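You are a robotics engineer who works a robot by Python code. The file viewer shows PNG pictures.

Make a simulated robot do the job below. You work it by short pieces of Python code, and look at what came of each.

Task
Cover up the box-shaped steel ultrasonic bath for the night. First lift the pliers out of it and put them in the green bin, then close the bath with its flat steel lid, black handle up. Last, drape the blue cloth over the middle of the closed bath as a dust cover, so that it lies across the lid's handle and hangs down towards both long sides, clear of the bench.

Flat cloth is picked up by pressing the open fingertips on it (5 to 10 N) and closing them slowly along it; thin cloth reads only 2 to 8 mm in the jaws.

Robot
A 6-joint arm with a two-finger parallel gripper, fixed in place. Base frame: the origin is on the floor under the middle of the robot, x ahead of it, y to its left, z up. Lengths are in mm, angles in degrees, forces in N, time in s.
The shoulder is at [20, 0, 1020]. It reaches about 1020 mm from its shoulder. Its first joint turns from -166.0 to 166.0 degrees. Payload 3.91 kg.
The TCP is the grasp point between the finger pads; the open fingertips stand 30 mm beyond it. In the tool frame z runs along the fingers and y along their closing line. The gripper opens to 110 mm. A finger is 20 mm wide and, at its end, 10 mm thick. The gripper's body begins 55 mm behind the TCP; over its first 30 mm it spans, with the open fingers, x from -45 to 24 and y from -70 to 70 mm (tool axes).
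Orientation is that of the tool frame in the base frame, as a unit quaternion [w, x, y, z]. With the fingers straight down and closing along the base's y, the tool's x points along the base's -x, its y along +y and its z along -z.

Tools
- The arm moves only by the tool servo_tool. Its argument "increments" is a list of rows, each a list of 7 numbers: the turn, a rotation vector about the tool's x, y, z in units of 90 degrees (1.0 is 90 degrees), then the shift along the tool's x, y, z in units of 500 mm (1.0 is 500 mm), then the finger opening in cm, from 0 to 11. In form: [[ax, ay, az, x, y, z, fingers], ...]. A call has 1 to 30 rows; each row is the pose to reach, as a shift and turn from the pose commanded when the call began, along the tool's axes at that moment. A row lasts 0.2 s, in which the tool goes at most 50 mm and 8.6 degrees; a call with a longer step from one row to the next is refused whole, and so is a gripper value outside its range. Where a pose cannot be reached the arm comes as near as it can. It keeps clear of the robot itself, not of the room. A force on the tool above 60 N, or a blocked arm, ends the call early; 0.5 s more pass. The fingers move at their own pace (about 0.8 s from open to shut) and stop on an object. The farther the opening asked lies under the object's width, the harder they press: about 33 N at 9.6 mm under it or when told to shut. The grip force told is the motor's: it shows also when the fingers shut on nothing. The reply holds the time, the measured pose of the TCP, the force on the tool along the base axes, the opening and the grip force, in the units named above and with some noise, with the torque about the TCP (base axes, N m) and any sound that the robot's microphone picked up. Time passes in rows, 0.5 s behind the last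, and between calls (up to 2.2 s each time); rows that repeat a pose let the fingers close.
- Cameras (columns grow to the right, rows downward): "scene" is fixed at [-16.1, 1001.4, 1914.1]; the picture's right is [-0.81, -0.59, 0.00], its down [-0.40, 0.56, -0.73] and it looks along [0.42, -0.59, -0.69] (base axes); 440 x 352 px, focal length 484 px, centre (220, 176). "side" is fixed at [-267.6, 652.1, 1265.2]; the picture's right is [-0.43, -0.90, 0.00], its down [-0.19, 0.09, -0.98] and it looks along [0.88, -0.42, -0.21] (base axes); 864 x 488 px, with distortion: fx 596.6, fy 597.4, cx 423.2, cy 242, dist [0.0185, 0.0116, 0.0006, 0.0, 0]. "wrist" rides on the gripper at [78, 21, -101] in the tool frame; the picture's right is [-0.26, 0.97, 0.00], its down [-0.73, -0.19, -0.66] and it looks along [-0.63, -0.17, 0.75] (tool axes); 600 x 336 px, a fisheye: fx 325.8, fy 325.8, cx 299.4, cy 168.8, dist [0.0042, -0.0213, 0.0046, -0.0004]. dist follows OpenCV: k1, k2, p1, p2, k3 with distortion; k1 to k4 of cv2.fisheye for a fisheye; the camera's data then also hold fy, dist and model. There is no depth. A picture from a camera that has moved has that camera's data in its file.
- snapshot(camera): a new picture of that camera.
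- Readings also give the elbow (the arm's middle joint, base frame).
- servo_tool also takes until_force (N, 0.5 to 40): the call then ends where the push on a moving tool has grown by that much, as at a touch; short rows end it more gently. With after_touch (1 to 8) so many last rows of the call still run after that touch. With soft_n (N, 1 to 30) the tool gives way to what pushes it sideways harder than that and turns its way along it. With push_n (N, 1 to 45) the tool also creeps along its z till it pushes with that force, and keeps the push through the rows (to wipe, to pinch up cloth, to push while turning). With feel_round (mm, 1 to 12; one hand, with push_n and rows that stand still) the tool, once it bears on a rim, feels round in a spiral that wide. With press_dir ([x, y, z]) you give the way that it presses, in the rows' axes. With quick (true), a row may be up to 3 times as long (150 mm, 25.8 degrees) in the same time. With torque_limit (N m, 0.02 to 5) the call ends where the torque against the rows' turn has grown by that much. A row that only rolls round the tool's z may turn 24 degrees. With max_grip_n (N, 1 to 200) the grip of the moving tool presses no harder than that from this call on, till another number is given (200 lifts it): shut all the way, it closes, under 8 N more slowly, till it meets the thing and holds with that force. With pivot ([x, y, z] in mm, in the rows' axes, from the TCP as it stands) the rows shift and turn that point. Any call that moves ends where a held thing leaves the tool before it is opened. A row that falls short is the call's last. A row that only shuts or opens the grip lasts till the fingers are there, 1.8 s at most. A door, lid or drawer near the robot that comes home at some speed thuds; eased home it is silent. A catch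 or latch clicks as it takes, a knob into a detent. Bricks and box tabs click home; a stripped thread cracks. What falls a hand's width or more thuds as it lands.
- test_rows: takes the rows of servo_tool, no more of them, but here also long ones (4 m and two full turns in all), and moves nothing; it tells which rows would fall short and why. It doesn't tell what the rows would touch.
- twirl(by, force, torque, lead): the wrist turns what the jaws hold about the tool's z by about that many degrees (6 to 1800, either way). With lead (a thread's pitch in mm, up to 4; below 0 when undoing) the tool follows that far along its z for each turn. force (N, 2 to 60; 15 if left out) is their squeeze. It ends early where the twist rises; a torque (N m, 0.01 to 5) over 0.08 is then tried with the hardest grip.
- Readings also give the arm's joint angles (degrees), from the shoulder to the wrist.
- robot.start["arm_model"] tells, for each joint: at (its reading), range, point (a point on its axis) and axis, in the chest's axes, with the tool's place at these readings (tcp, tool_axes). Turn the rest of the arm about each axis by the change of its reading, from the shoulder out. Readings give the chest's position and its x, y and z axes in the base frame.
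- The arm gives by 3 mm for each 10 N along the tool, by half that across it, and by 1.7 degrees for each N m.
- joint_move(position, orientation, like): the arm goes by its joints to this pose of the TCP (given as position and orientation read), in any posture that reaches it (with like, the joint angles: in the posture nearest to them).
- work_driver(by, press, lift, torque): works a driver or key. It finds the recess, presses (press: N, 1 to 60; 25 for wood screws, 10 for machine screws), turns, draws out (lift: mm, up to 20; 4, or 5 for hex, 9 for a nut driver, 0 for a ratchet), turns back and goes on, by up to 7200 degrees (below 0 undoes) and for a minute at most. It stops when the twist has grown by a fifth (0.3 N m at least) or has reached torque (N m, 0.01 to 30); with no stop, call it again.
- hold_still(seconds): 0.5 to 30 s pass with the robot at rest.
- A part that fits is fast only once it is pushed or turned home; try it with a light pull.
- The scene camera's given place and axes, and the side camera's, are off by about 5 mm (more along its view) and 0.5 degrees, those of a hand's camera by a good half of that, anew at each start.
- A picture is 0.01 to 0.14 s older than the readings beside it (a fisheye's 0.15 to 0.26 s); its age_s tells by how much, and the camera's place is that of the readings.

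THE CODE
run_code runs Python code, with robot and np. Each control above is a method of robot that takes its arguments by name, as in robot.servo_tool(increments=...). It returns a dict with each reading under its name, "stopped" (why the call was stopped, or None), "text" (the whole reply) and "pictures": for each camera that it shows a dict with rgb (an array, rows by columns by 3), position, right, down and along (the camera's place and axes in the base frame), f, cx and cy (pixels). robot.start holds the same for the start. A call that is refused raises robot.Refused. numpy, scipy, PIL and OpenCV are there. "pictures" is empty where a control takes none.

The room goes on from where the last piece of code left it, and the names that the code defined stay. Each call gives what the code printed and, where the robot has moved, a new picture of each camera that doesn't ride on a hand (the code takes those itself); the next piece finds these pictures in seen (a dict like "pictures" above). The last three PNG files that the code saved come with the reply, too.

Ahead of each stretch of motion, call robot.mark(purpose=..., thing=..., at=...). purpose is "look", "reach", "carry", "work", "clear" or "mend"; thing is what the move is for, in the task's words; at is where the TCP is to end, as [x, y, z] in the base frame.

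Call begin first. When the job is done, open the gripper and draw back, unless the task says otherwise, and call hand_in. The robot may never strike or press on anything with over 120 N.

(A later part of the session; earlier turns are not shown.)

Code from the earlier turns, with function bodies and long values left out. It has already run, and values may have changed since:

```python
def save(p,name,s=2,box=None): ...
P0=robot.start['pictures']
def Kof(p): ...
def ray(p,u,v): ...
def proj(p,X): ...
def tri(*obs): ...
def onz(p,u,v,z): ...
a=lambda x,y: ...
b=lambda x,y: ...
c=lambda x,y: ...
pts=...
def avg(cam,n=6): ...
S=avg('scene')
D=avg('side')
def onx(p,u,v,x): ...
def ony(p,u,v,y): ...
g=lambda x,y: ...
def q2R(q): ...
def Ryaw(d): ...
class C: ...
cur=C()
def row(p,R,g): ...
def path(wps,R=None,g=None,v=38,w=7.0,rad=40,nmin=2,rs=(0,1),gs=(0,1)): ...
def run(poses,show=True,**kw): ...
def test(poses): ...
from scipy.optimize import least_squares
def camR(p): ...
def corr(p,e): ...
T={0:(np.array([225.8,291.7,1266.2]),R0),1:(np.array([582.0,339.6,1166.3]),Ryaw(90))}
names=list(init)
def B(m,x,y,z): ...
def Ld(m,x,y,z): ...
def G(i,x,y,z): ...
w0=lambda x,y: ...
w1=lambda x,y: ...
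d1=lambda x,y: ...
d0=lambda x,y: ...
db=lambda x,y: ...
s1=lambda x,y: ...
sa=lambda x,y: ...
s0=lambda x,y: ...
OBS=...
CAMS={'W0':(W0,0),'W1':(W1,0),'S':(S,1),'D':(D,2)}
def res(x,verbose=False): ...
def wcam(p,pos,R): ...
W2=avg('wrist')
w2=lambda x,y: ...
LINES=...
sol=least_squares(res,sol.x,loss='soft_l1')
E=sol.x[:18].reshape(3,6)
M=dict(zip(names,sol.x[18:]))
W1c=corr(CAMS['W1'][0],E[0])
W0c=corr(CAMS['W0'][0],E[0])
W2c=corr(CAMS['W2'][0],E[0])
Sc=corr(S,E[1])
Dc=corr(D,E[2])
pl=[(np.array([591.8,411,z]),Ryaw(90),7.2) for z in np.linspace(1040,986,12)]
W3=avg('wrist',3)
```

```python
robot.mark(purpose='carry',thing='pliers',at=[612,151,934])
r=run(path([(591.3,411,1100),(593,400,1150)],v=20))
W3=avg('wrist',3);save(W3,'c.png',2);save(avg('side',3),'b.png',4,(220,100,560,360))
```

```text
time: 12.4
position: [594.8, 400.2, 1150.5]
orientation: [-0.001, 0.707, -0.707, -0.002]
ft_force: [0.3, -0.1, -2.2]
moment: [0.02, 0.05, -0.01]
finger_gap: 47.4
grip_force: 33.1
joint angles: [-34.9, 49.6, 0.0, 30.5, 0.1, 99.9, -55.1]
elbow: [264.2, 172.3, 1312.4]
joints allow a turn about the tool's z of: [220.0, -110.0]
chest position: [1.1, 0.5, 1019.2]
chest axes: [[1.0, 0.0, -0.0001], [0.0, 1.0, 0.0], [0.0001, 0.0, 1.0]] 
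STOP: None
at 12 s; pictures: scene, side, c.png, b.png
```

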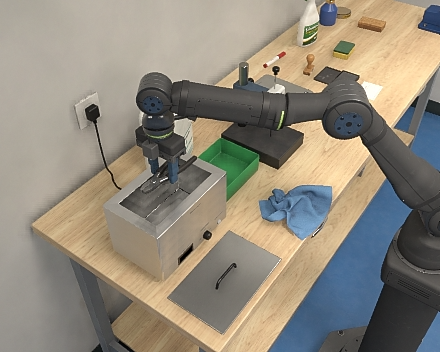

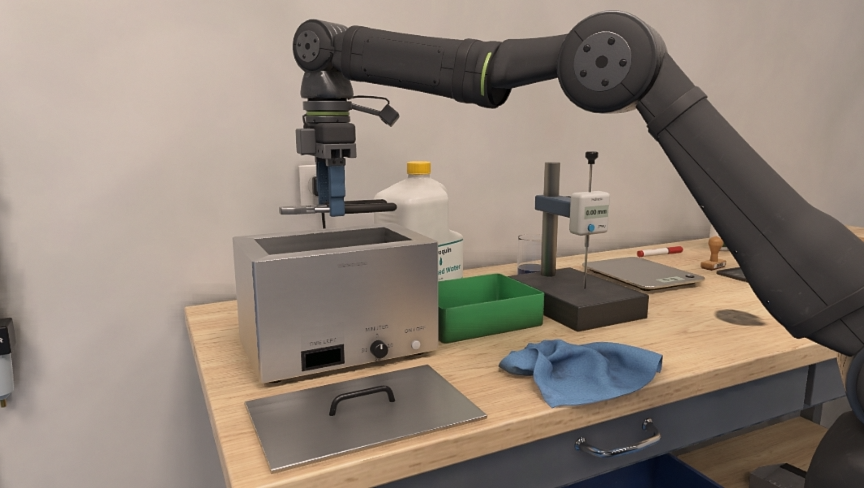

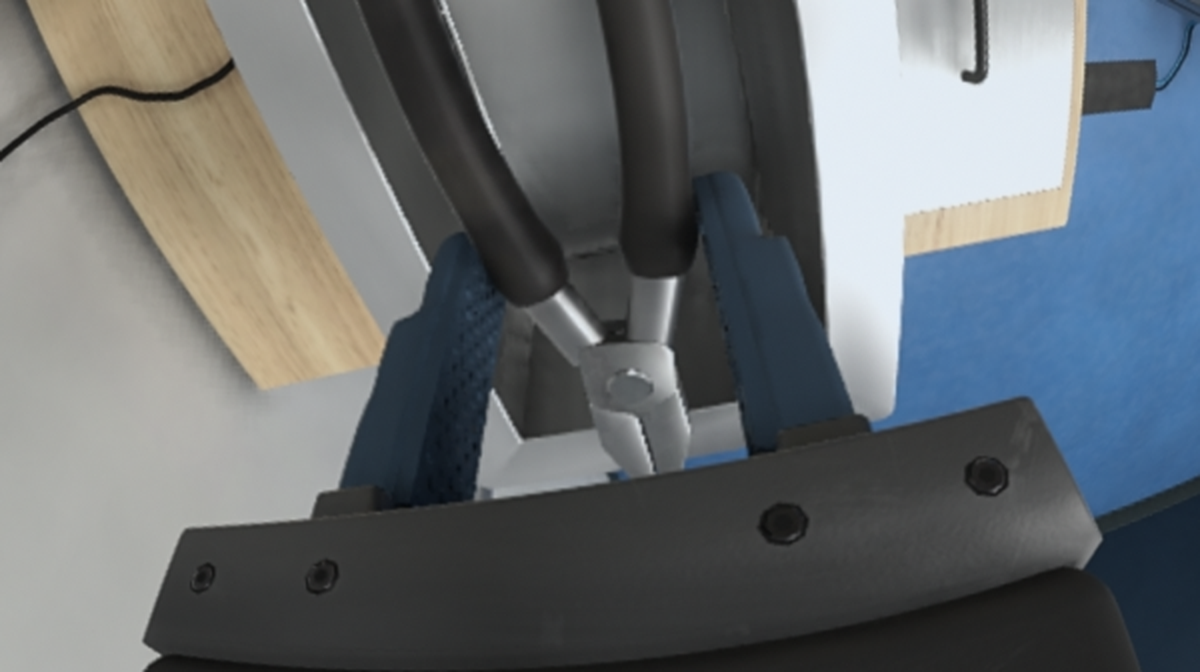

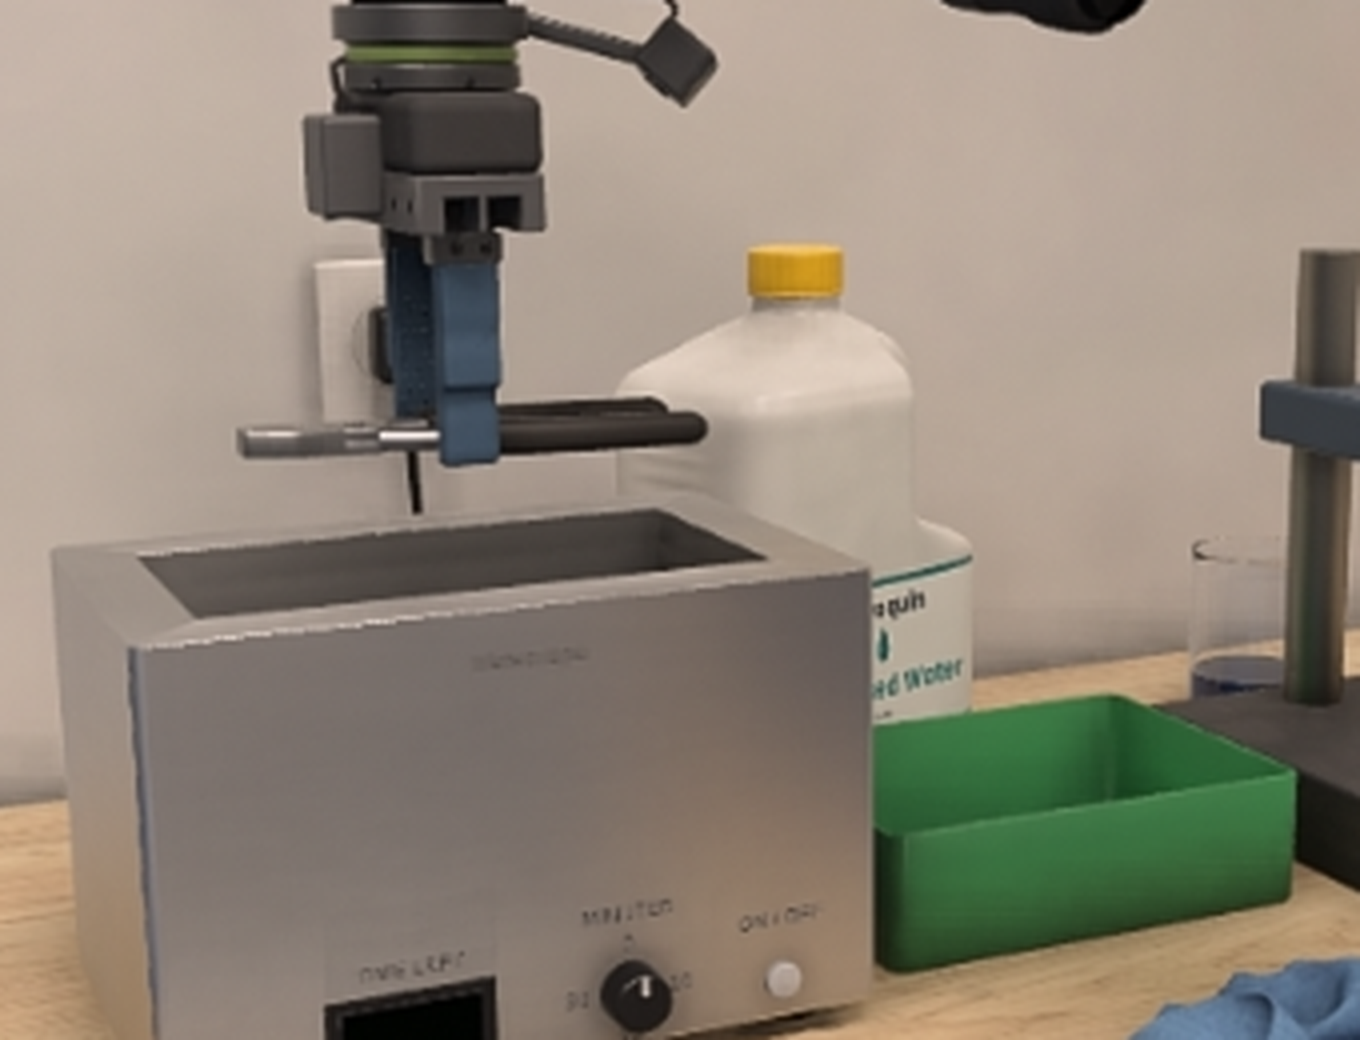

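```python
r=run(path([(610,151,1150),(610,151,1000)],v=32))
def Wc(n=3):
    p=avg('wrist',n);return corr(wcam(p,cur.r['position'],q2R(cur.r['orientation'])),E[0])
def Sn(n=4): return corr(avg('scene',n),E[1])
def Dn(n=4): return corr(avg('side',n),E[2])
W4=Wc();D4=Dn();S4=Sn()
save(W4,'c.png',2);save(D4,'b.png',6,(400,180,620,360));save(S4,'a.png',8,(170,90,300,210))
```

```text
time: 15.8
position: [611.2, 150.1, 999.0]
orientation: [-0.001, 0.707, -0.707, -0.002]
ft_force: [-0.8, 0.0, -2.1]
moment: [0.02, -0.06, 0.0]
finger_gap: 47.4
grip_force: 32.9
joint angles: [-14.1, 39.2, 0.0, 70.1, 0.2, 70.7, -75.9]
elbow: [255.7, 58.8, 1361.9]
joints allow a turn about the tool's z of: [240.0, -90.0]
chest position: [1.0, 0.5, 1019.2]
chest axes: [[1.0, 0.0, 0.0], [0.0, 1.0, 0.0], [0.0, 0.0, 1.0]] 
STOP: None
at 16 s; pictures: scene, side, c.png, b.png, a.png
```

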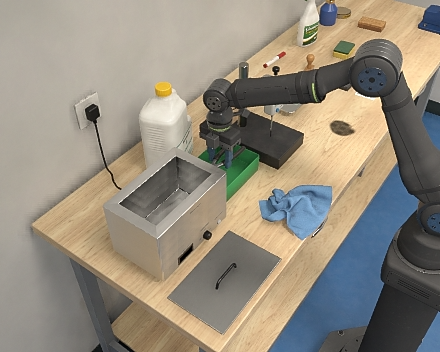

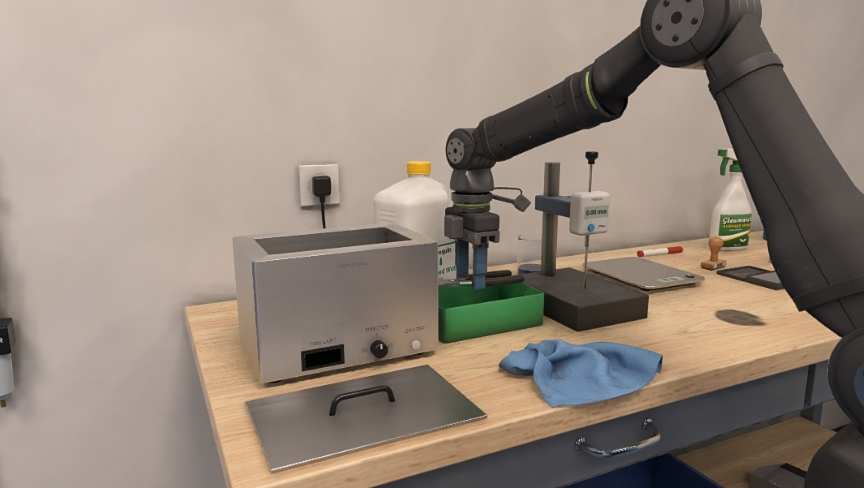

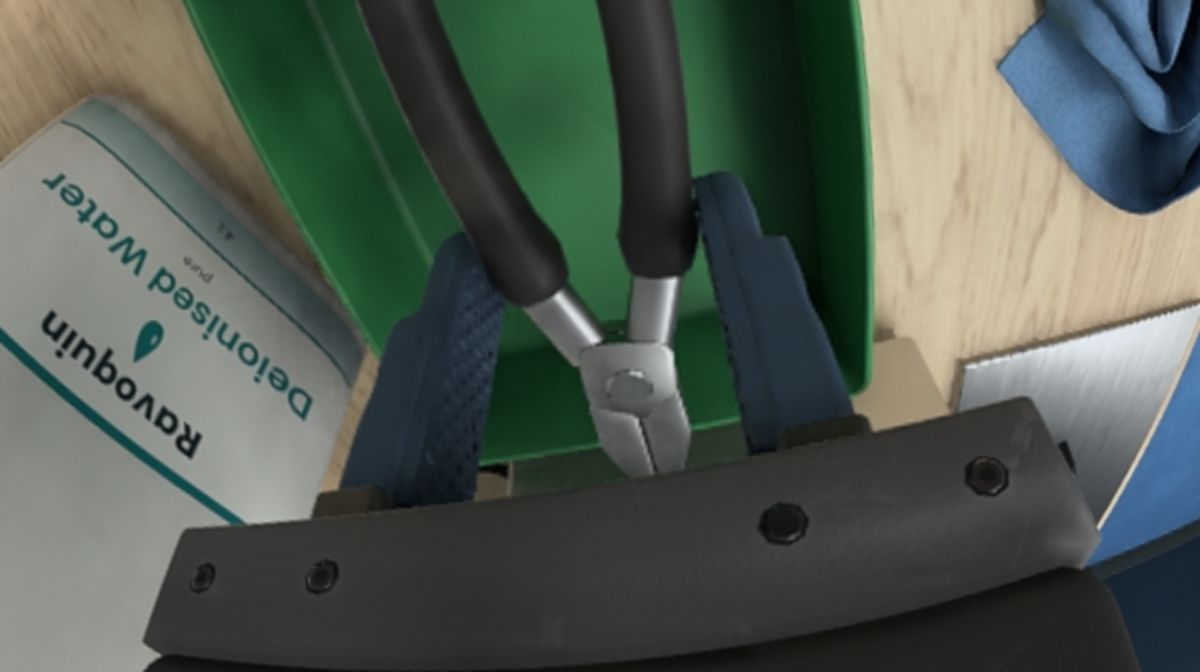

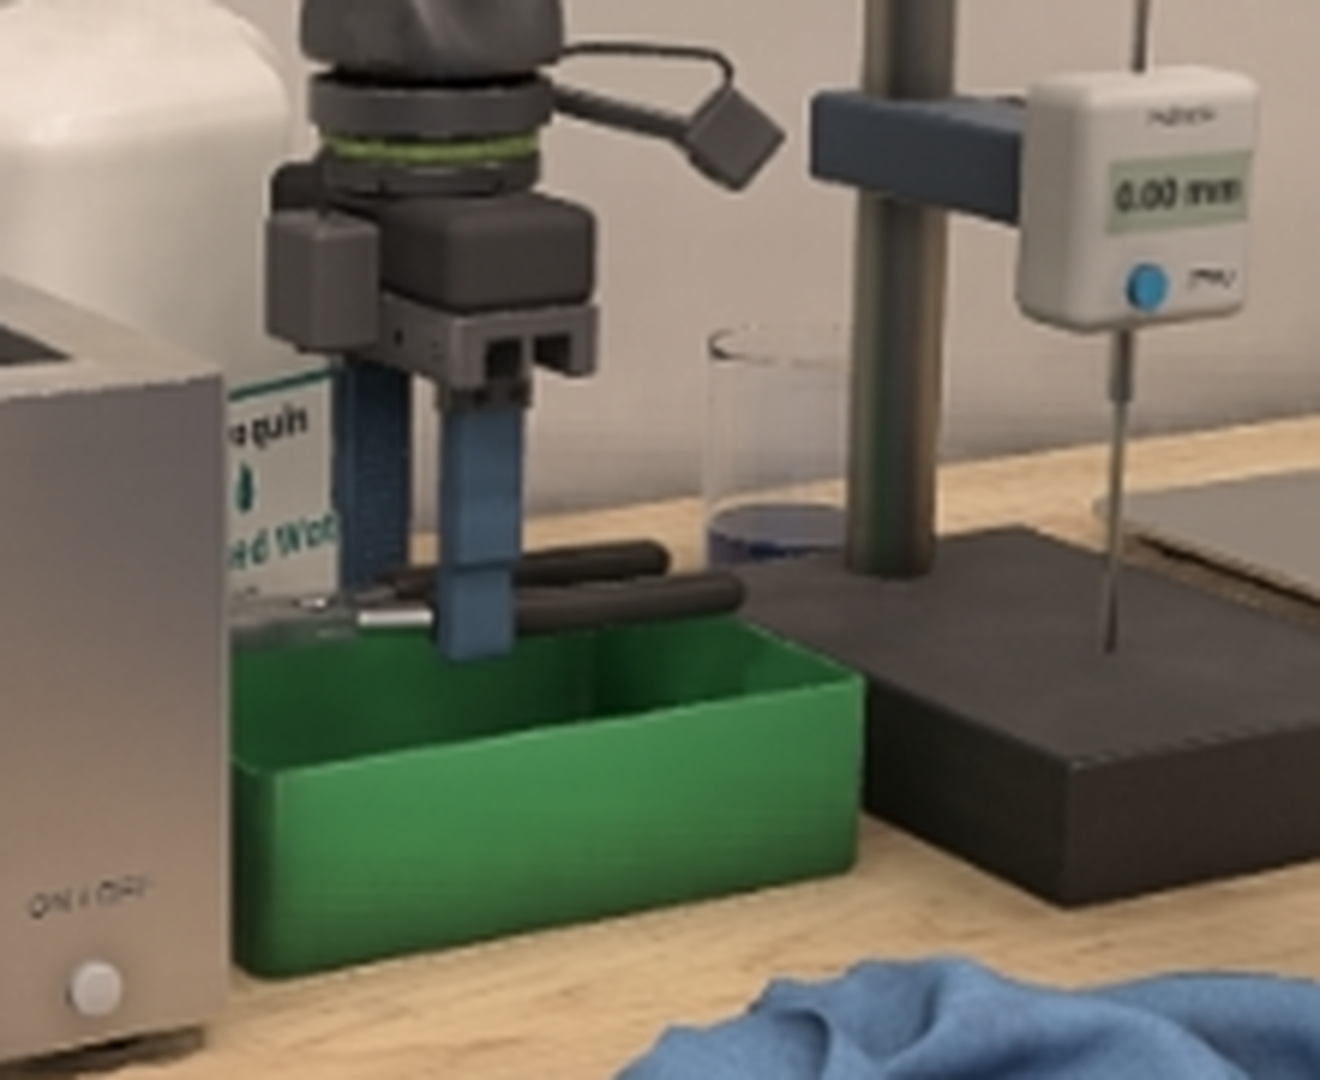

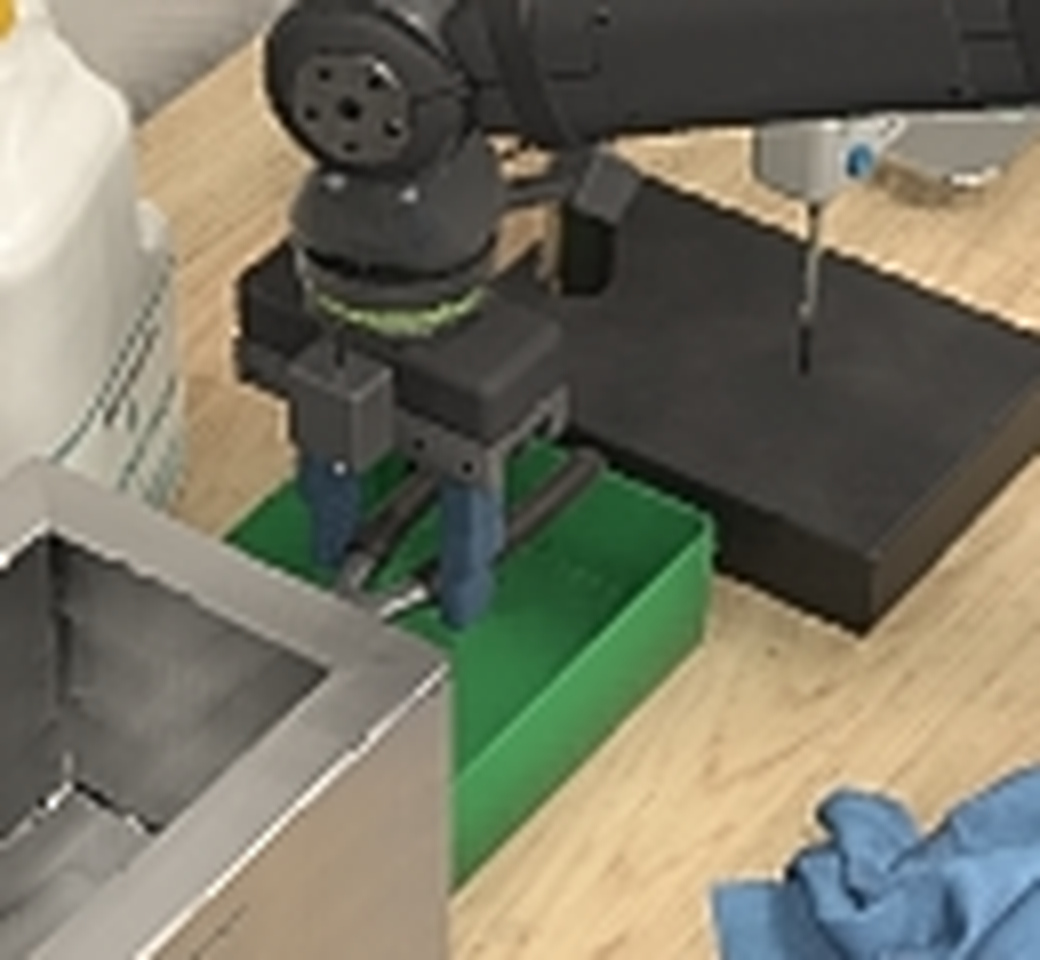

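```python
for x,y in [(480,463),(715,424),(862,392),(872,200),(190,5),(370,345)]: print(onz(W4,x/2-.5,y/2-.5,961))
print('floor edge',onz(W4,520/2,352/2,904),onz(W4,700/2,318/2,904))
print('handle end',onx(D4,400+746/6-.5,180+592/6-.5,588),'finger',onx(D4,400+453/6-.5,180+660/6-.5,577.5),onx(D4,400+515/6-.5,180+655/6-.5,577.5))
print('bin corners',onx(D4,400+864/6-.5,180+677/6-.5,540),onx(D4,400+268/6-.5,180+772/6-.5,540))
print(onz(S4,170+712/8-.5,90+518/8-.5,961),onz(S4,170+598/8-.5,90+453/8-.5,978))
```

```text
[672.3 229.3 961. ]
[593.8 229.9 961. ]
[546.2 229.  961. ]
[543.7 160.1 961. ]
[682.1  67.  961. ]
[683.2 171.6 961. ]
floor edge [664.2 233.9 904. ] [592.3 235.1 904. ]
handle end [588.   53.1 972.9] finger [577.5 159.6 968.8] [577.5 139.2 967.6]
bin corners [540.   45.1 958.9] [540.  237.7 958.6]
[543.3  46.3 961. ] [588.7  57.  978. ]
at 16 s; pictures: none, as the robot has not moved
```

```python
print('tip',onx(Dc,220+238/4-.5,100+440/4-.5,597),'end',onx(Dc,220+707/4-.5,100+428/4-.5,572))
robot.mark(purpose='carry',thing='pliers',at=[611,148,933])
zs=list(np.linspace(995,940,12))+[937,934.5,932,930,928]
pl=[(np.array([610,149.3,z]),Ryaw(90),0) for z in zs]
r=run(pl,until_force=3.5)
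W4=Wc();save(W4,'c.png',2)
```

```text
tip [ 597.   477.7 1126.4] end [ 572.   304.6 1122.1]
time: 19.5
position: [612.2, 150.4, 934.6]
orientation: [-0.001, 0.707, -0.707, -0.002]
ft_force: [-0.1, 0.7, -2.0]
moment: [0.03, 0.07, -0.03]
finger_gap: 47.4
grip_force: 32.9
joint angles: [-14.1, 43.3, 0.0, 73.6, 0.2, 63.1, -76.0]
elbow: [280.9, 64.9, 1347.7]
joints allow a turn about the tool's z of: [240.0, -90.0]
chest position: [1.0, 0.5, 1019.2]
chest axes: [[1.0, 0.0, 0.0], [0.0, 1.0, 0.0], [0.0, 0.0, 1.0]]
stopped in row 16: the force on the tool changed by as much as was asked; the commanded pose now lies on the row's line, as far along as the tool got 
STOP: stopped in row 16: the force on the tool changed by as much as was asked; the commanded pose now lies on the row's line, as far along as the tool got
at 20 s; pictures: scene, side, c.png
```

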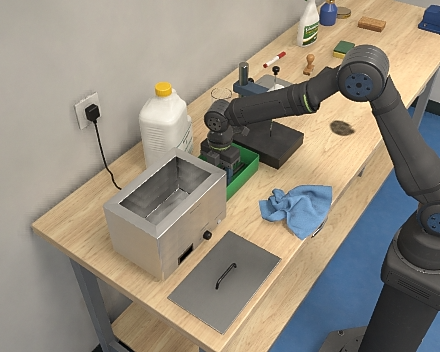

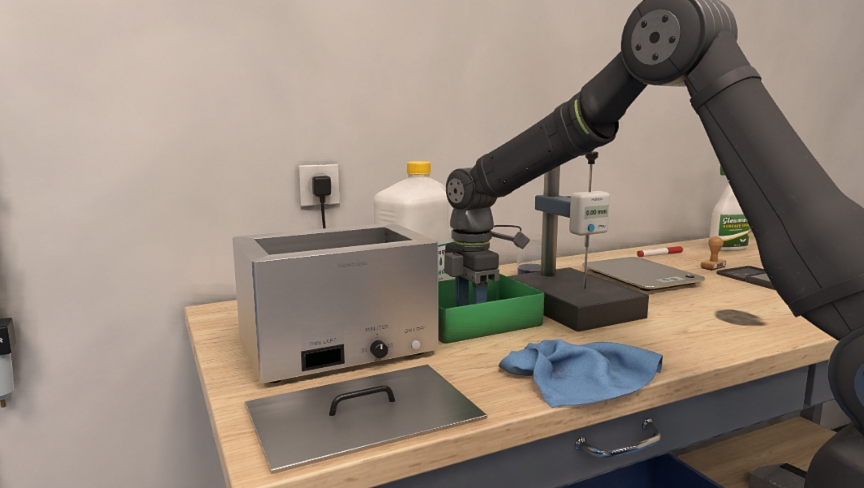

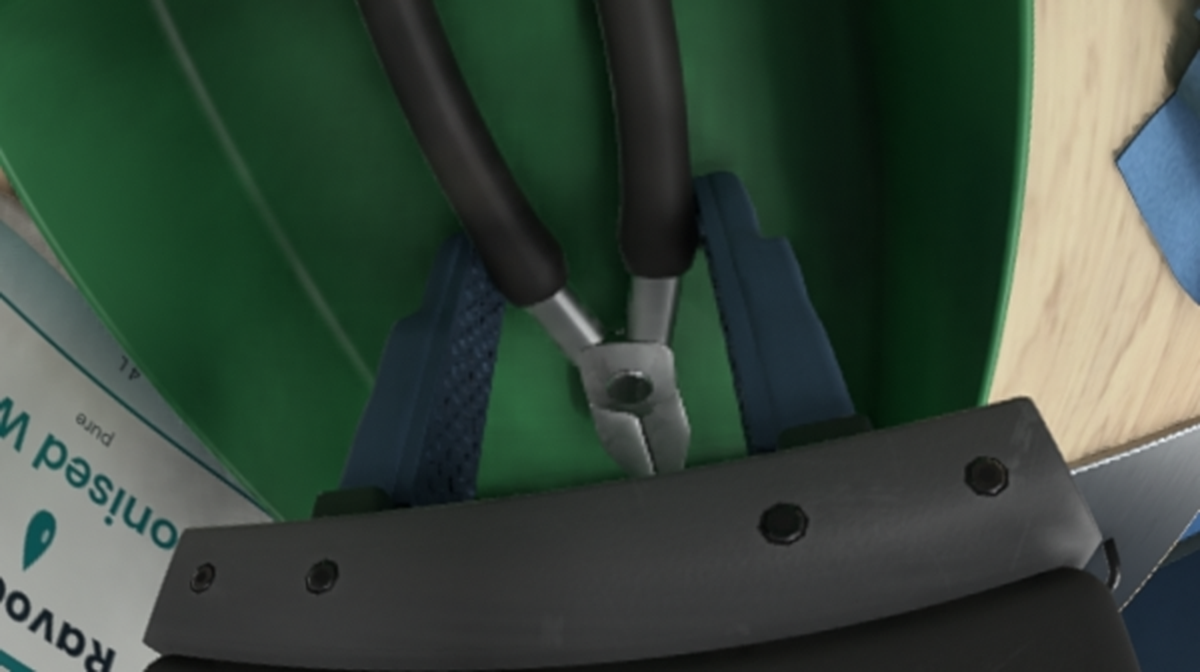

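```python
print('handle bar',onx(Dc,*db(485,697)[1:],389),onx(Dc,*db(485,688)[1:],389),onx(Dc,*db(485,706)[1:],389))
cur.p=np.array([610,149.3,934.0]);cur.R=Ryaw(90)
robot.mark(purpose='clear',thing='pliers',at=[610,150,1010])
run([(cur.p,cur.R,7.2)],show=False)
pl=path([(610,149.3,1045),(425,220,1040),(389,428,990)],v=34,g=4.5,gs=(0.4,0.9),rad=45)
robot.mark(purpose='reach',thing='flat steel lid',at=[389,430,942])
r=run(pl)
W5=Wc();D5=Dn();S5=Sn()
save(W5,'c.png',3);save(D5,'b.png',5,(230,250,500,488));save(S5,'a.png',8,(170,110,300,210))
```

```text
handle bar [389.  431.4 924.5] [389.  431.3 928.5] [389.  431.5 920.5]
time: 24.3
position: [388.9, 426.9, 990.6]
orientation: [-0.001, -0.707, 0.708, -0.001]
ft_force: [-0.5, 0.5, 0.1]
moment: [0.02, -0.01, -0.03]
finger_gap: 46.4
grip_force: 0.1
joint angles: [-49.3, 34.2, 0.0, 79.6, -0.3, 66.3, -40.4]
elbow: [159.4, 159.0, 1384.6]
joints allow a turn about the tool's z of: [210.0, -130.0]
chest position: [1.0, 0.5, 1019.2]
chest axes: [[1.0, 0.0, 0.0], [0.0, 1.0, 0.0], [0.0, 0.0, 1.0]] 
STOP: None
at 24 s; pictures: scene, side, c.png, b.png, a.png
```

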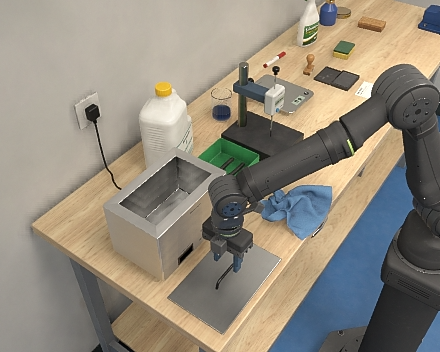

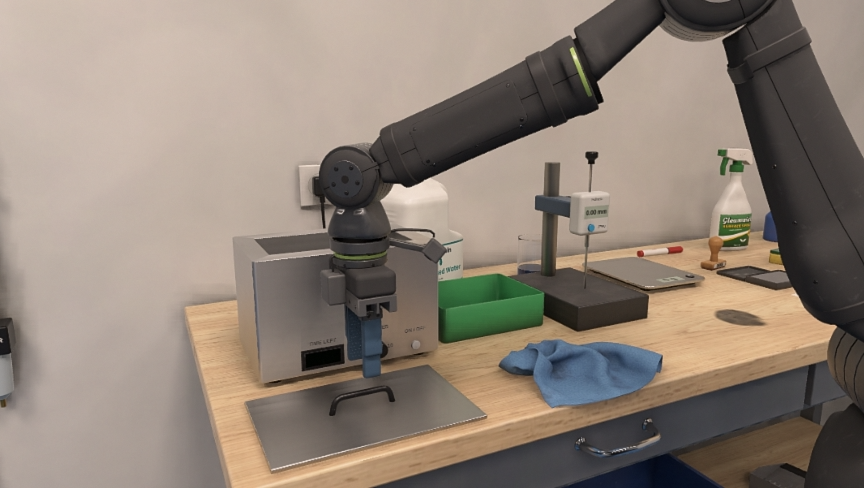

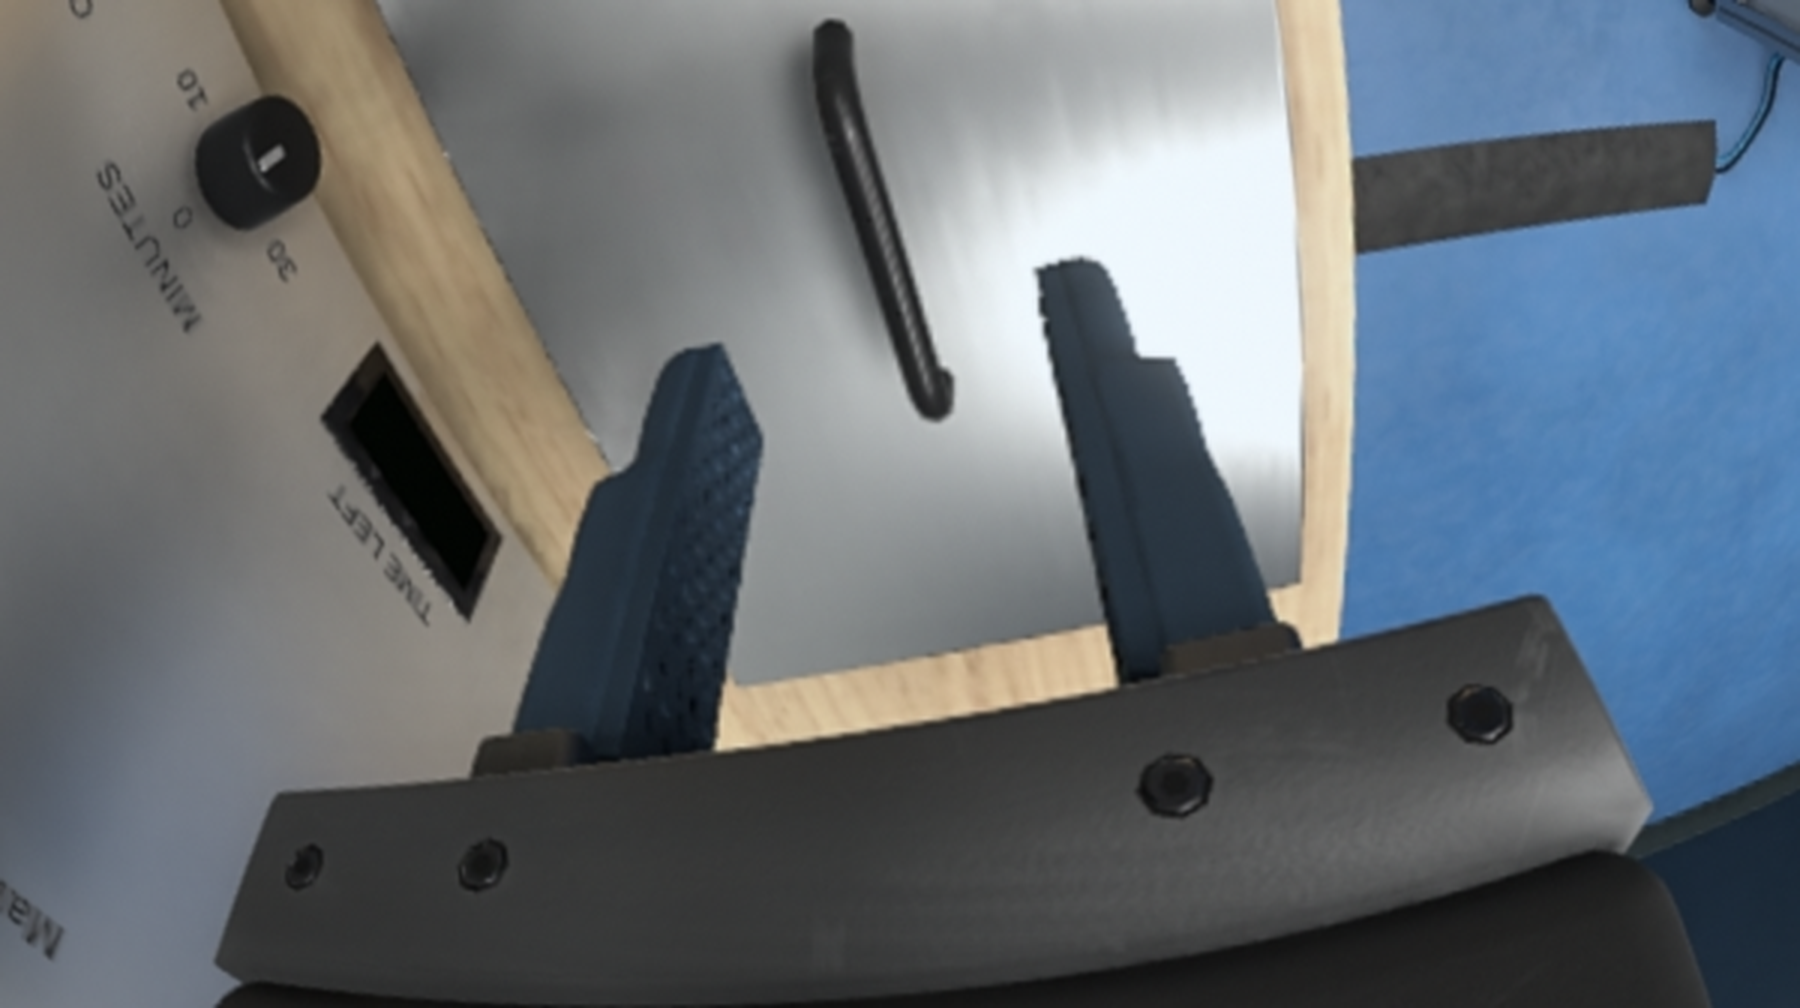

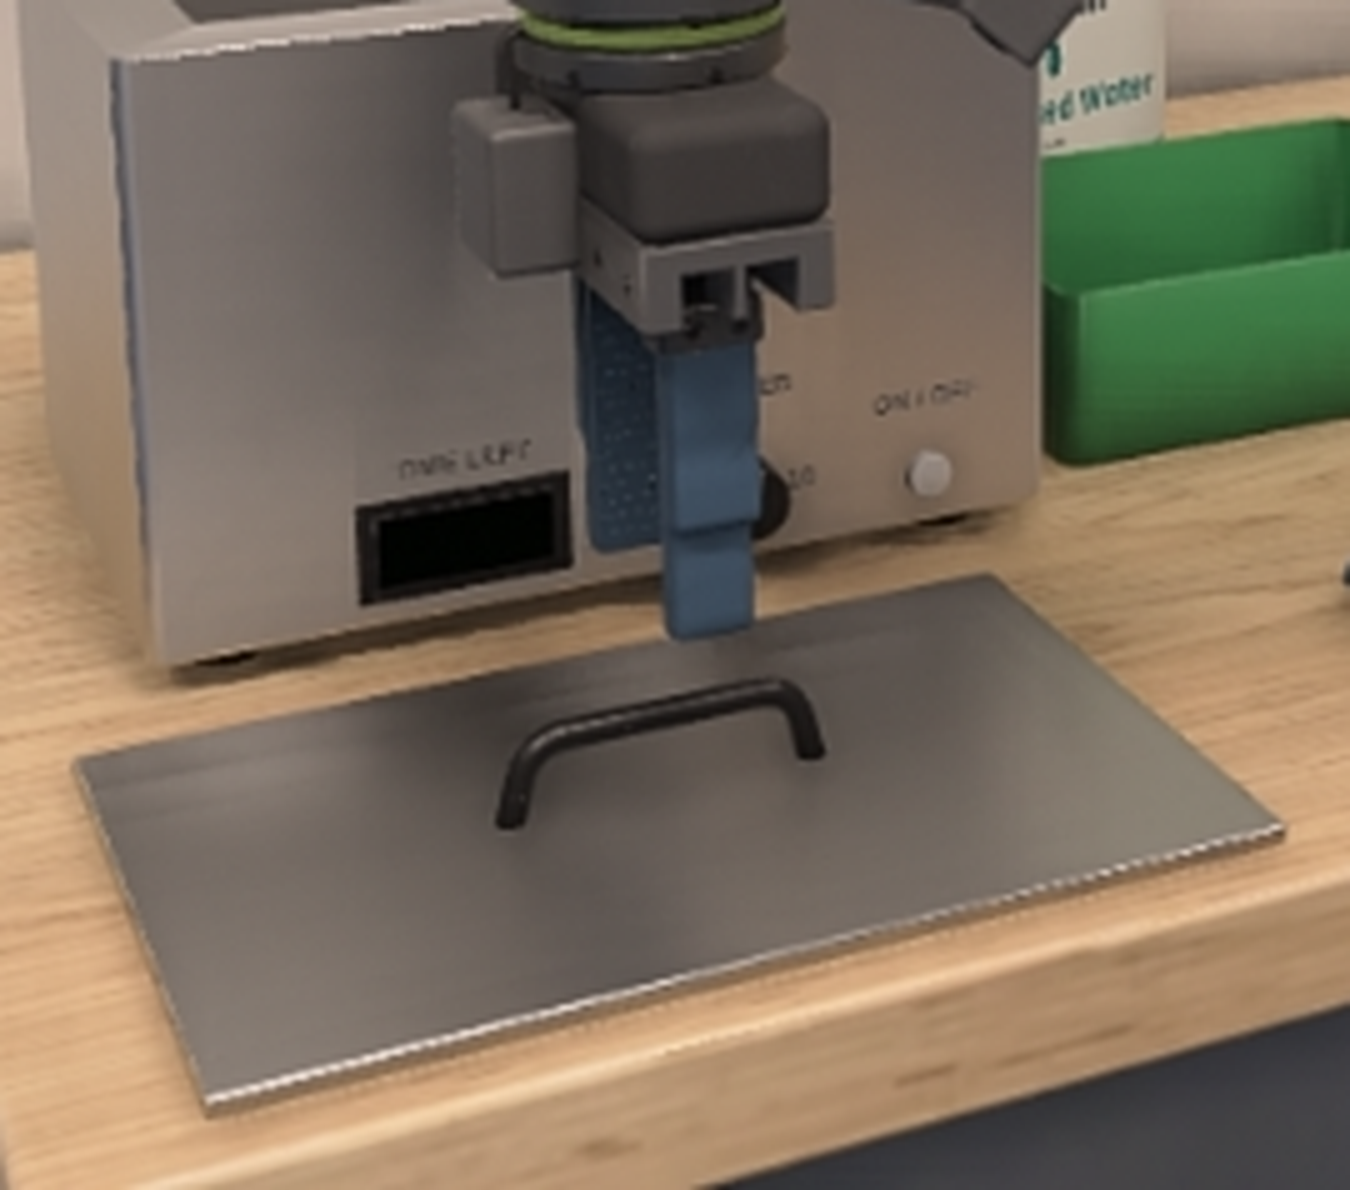

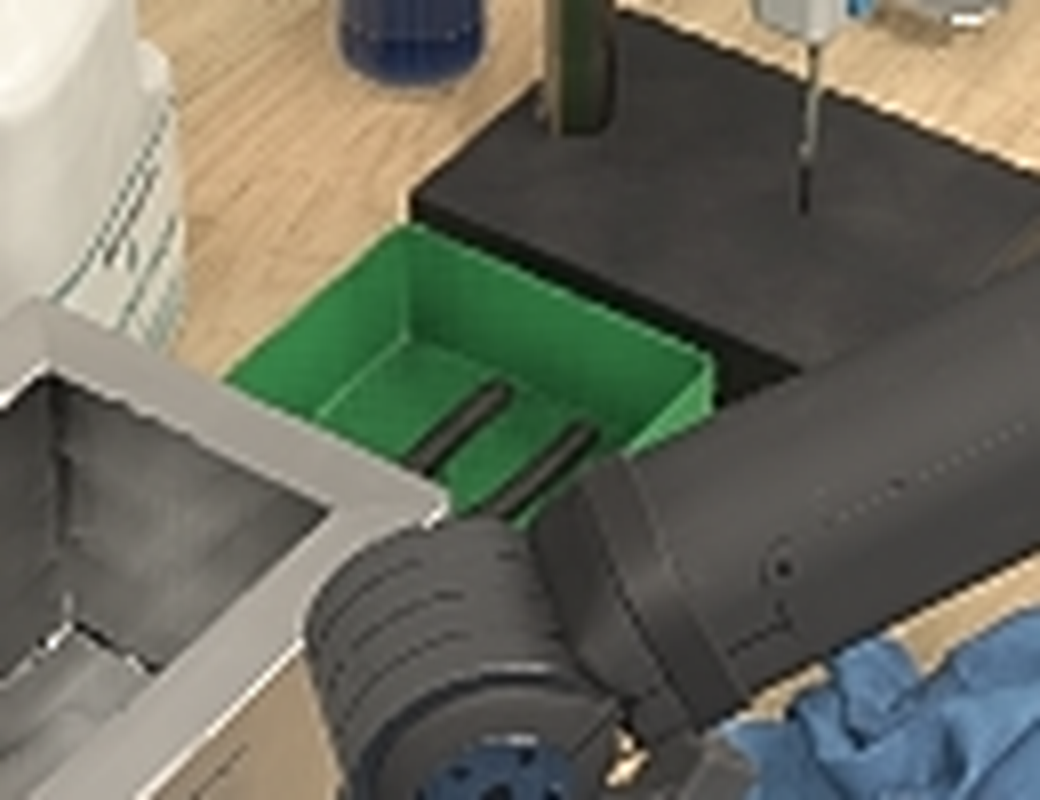

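```python
e5=lambda x,y:(D5,230+x/5-.5,250+y/5-.5); f5=lambda x,y:(W5,x/3-.5,y/3-.5)
print('footR',tri(e5(813,752),f5(833,36)));print('footL',tri(e5(510,823),f5(940,378)))
print('corner',tri(e5(205,1101),f5(1301,582)),tri(e5(74,760),f5(735,686)))
for x,y in [(840,120),(880,250),(925,385)]: print('bar',onz(*f5(x,y),926))
for x,y in [(377,3),(605,460),(1277,3),(1302,400),(1301,582),(735,686),(833,36),(940,378)]: print('edge',onz(*f5(x,y),904))
print('finger',onx(*e5(676,641),355.7),onx(*e5(755,630),355.7))
print('knob',onx(*f5(320,150),490),tri(f5(290,145),(Dc,*db(540,568)[1:]),(Sc,*s1(908,1126)[1:])))
```

```text
footR (array([390.3, 389.5, 903.6]), [0.2, 0.2])
footL (array([389.8, 469.8, 902.9]), [0.3, 0.3])
corner (array([305.8, 560.3, 903. ]), [0.0, 0.0]) (array([474.7, 560.5, 901.5]), [0.7, 0.7])
bar [390.5 399.1 926. ]
bar [390.7 424.8 926. ]
bar [390.1 455.4 926. ]
edge [473.2 349.9 904. ]
edge [473.2 469.8 904. ]
edge [306.6 399.9 904. ]
edge [306.8 495.3 904. ]
edge [306.2 559.2 904. ]
edge [473.9 558.6 904. ]
edge [390.2 389.2 904. ]
edge [389.5 468.8 904. ]
finger [355.7 437.9 958.8] [355.7 418.1 957.5]
knob [490.  371.1 919.9] (array([490.9, 366.9, 930.3]), [2.3, 1.2, 1.2])
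at 24 s; pictures: none, as the robot has not moved
```

```python
robot.mark(purpose='reach',thing='flat steel lid',at=[390,430,940])
pl=path([(389.8,430.2,940)],v=20,g=3.5)
pl+=[(pl[-1][0],pl[-1][1],3.0),(pl[-1][0],pl[-1][1],0.0)]
r=run(pl);rg=r
W6=Wc();save(W6,'c.png',2)
```

```text
time: 26.6
position: [390.1, 430.3, 940.1]
orientation: [-0.001, -0.707, 0.708, -0.001]
ft_force: [0.0, -0.4, 0.9]
mean force: [-0.3, 0.07, -0.15]
moment: [-0.01, 0.0, 0.03]
finger_gap: 0.1
grip_force: 22.3
joint angles: [-49.4, 38.0, 0.0, 81.6, -0.3, 60.4, -40.4]
elbow: [171.7, 177.2, 1368.2]
joints allow a turn about the tool's z of: [210.0, -130.0]
chest position: [1.0, 0.5, 1019.2]
chest axes: [[1.0, 0.0, 0.0], [0.0, 1.0, 0.0], [0.0, 0.0, 1.0]] 
STOP: None
at 27 s; pictures: scene, side, c.png
```

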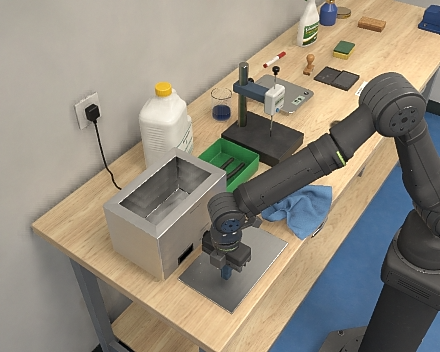

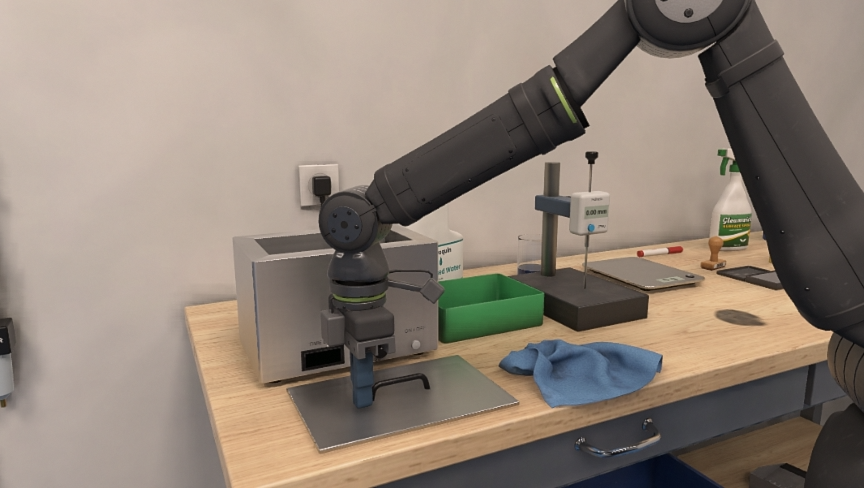

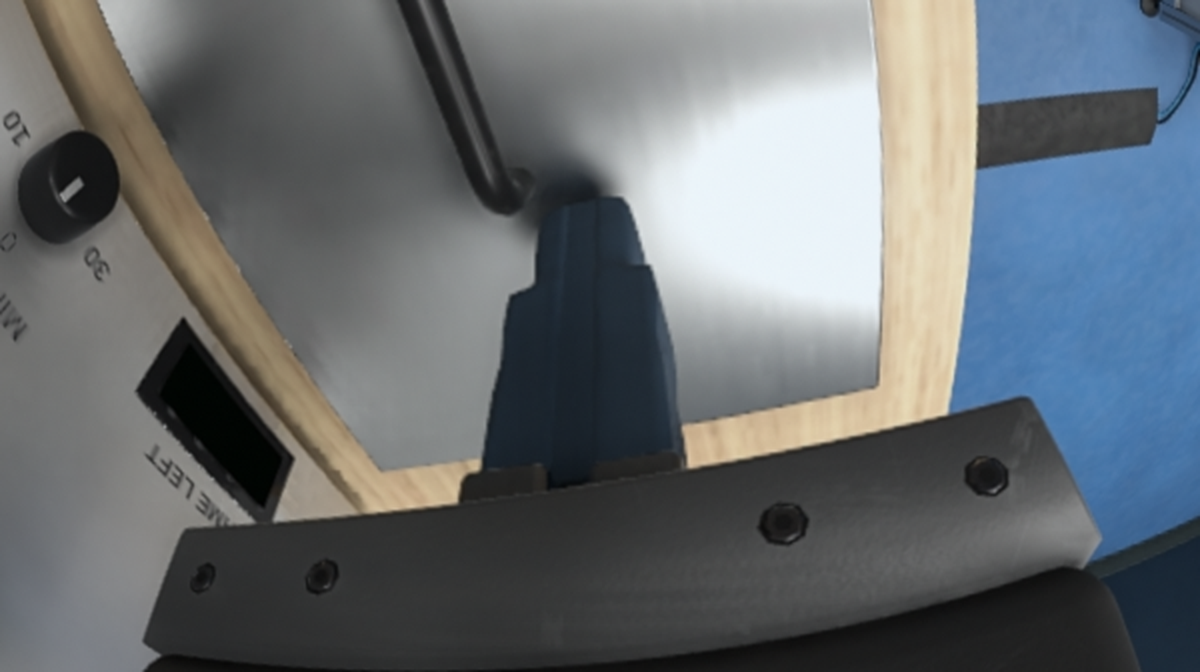

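```python
D6=Dn();S6=Sn();W6=Wc()
save(W6,'c.png',3);save(D6,'b.png',5,(270,290,540,470))
for x,y in [(100,3),(205,213),(380,470),(878,386),(870,3),(882,200),(522,183)]: print('edge',onz(W6,x/2-.5,y/2-.5,903.5))
for x,y in [(420,3),(460,110),(492,185)]: print('bar',onz(W6,x/2-.5,y/2-.5,925))
for u,v in [(287,390),(458,355),(519,402),(320,448),(426.5,388)]: print(onz(D6,u,v,903))
```

```text
edge [485.  332.8 903.5]
edge [486.1 396.4 903.5]
edge [487.  503.2 903.5]
edge [320.7 505.5 903.5]
edge [320.3 390.6 903.5]
edge [320.6 439.6 903.5]
edge [403.  415.3 903.5]
bar [403.2 366.7 925. ]
bar [403.4 387.9 925. ]
bar [403.1 404.2 925. ]
[478.3 504.4 903. ]
[481.3 244.1 903. ]
[316.6 245.6 903. ]
[322.9 503.2 903. ]
[402.7 334.9 903. ]
at 27 s; pictures: c.png, b.png
```

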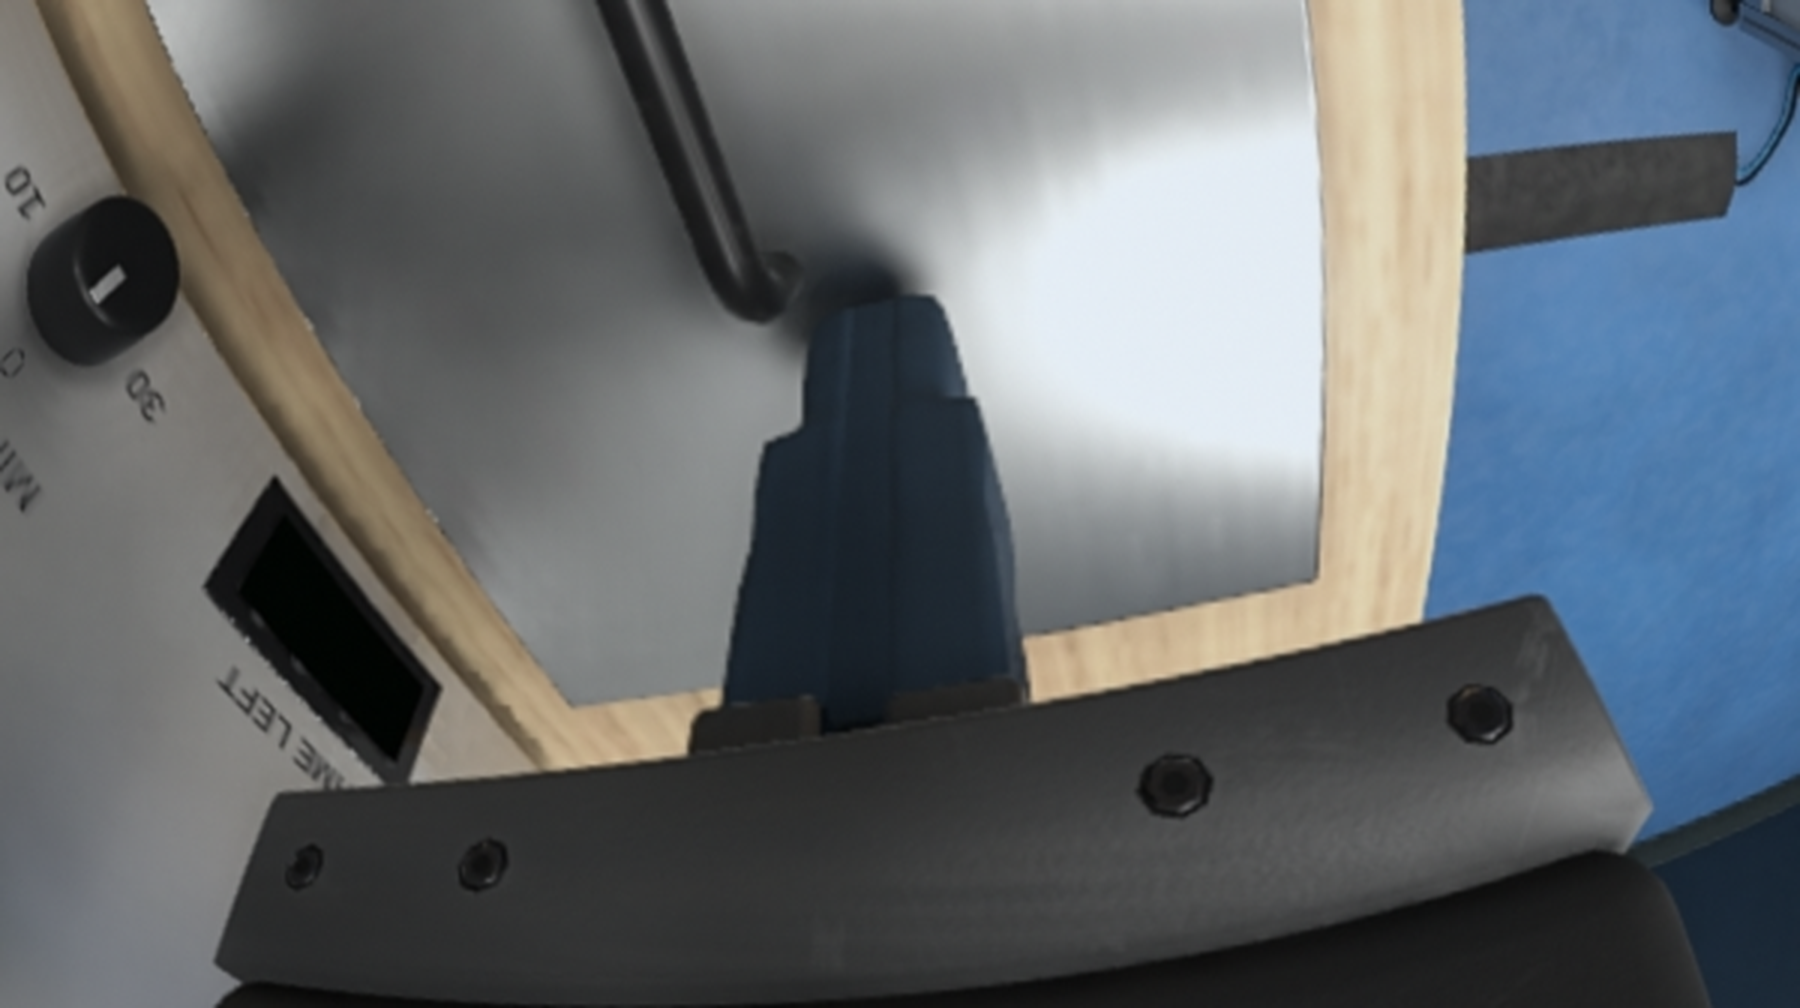

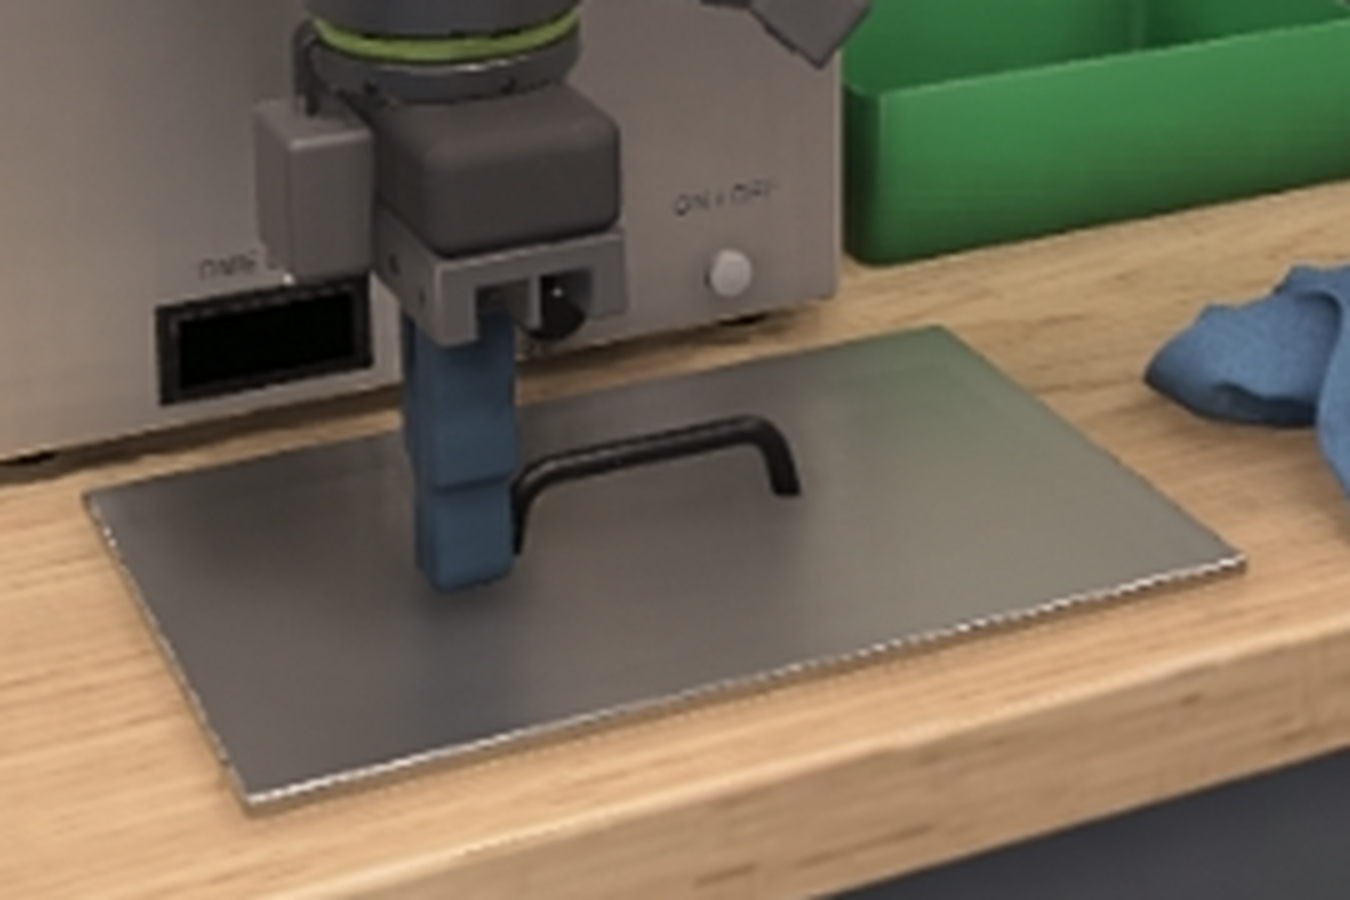

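```python
robot.mark(purpose='mend',thing='flat steel lid',at=[403,375,940])
pl=path([(391,431,966),(402.7,402,966),(402.7,375,940)],R=Ryaw(89.7),v=16,g=4.0,gs=(0.08,0.35),rad=12)
r=run(pl)
W6=Wc();save(W6,'c.png',2);save(Dn(),'b.png',4,(270,290,540,470))
```

```text
time: 28.5
position: [402.0, 374.4, 939.1]
orientation: [-0.001, -0.707, 0.708, -0.001]
ft_force: [0.1, 0.1, -0.2]
moment: [0.0, -0.01, 0.02]
finger_gap: 40.1
grip_force: 0.0
joint angles: [-44.5, 34.5, 0.0, 87.7, -0.2, 57.9, -45.2]
elbow: [173.1, 150.3, 1380.1]
joints allow a turn about the tool's z of: [210.0, -120.0]
chest position: [1.1, 0.5, 1019.2]
chest axes: [[1.0, 0.0, -0.0001], [0.0, 1.0, 0.0], [0.0001, 0.0, 1.0]] 
STOP: None
at 29 s; pictures: scene, side, c.png, b.png
```

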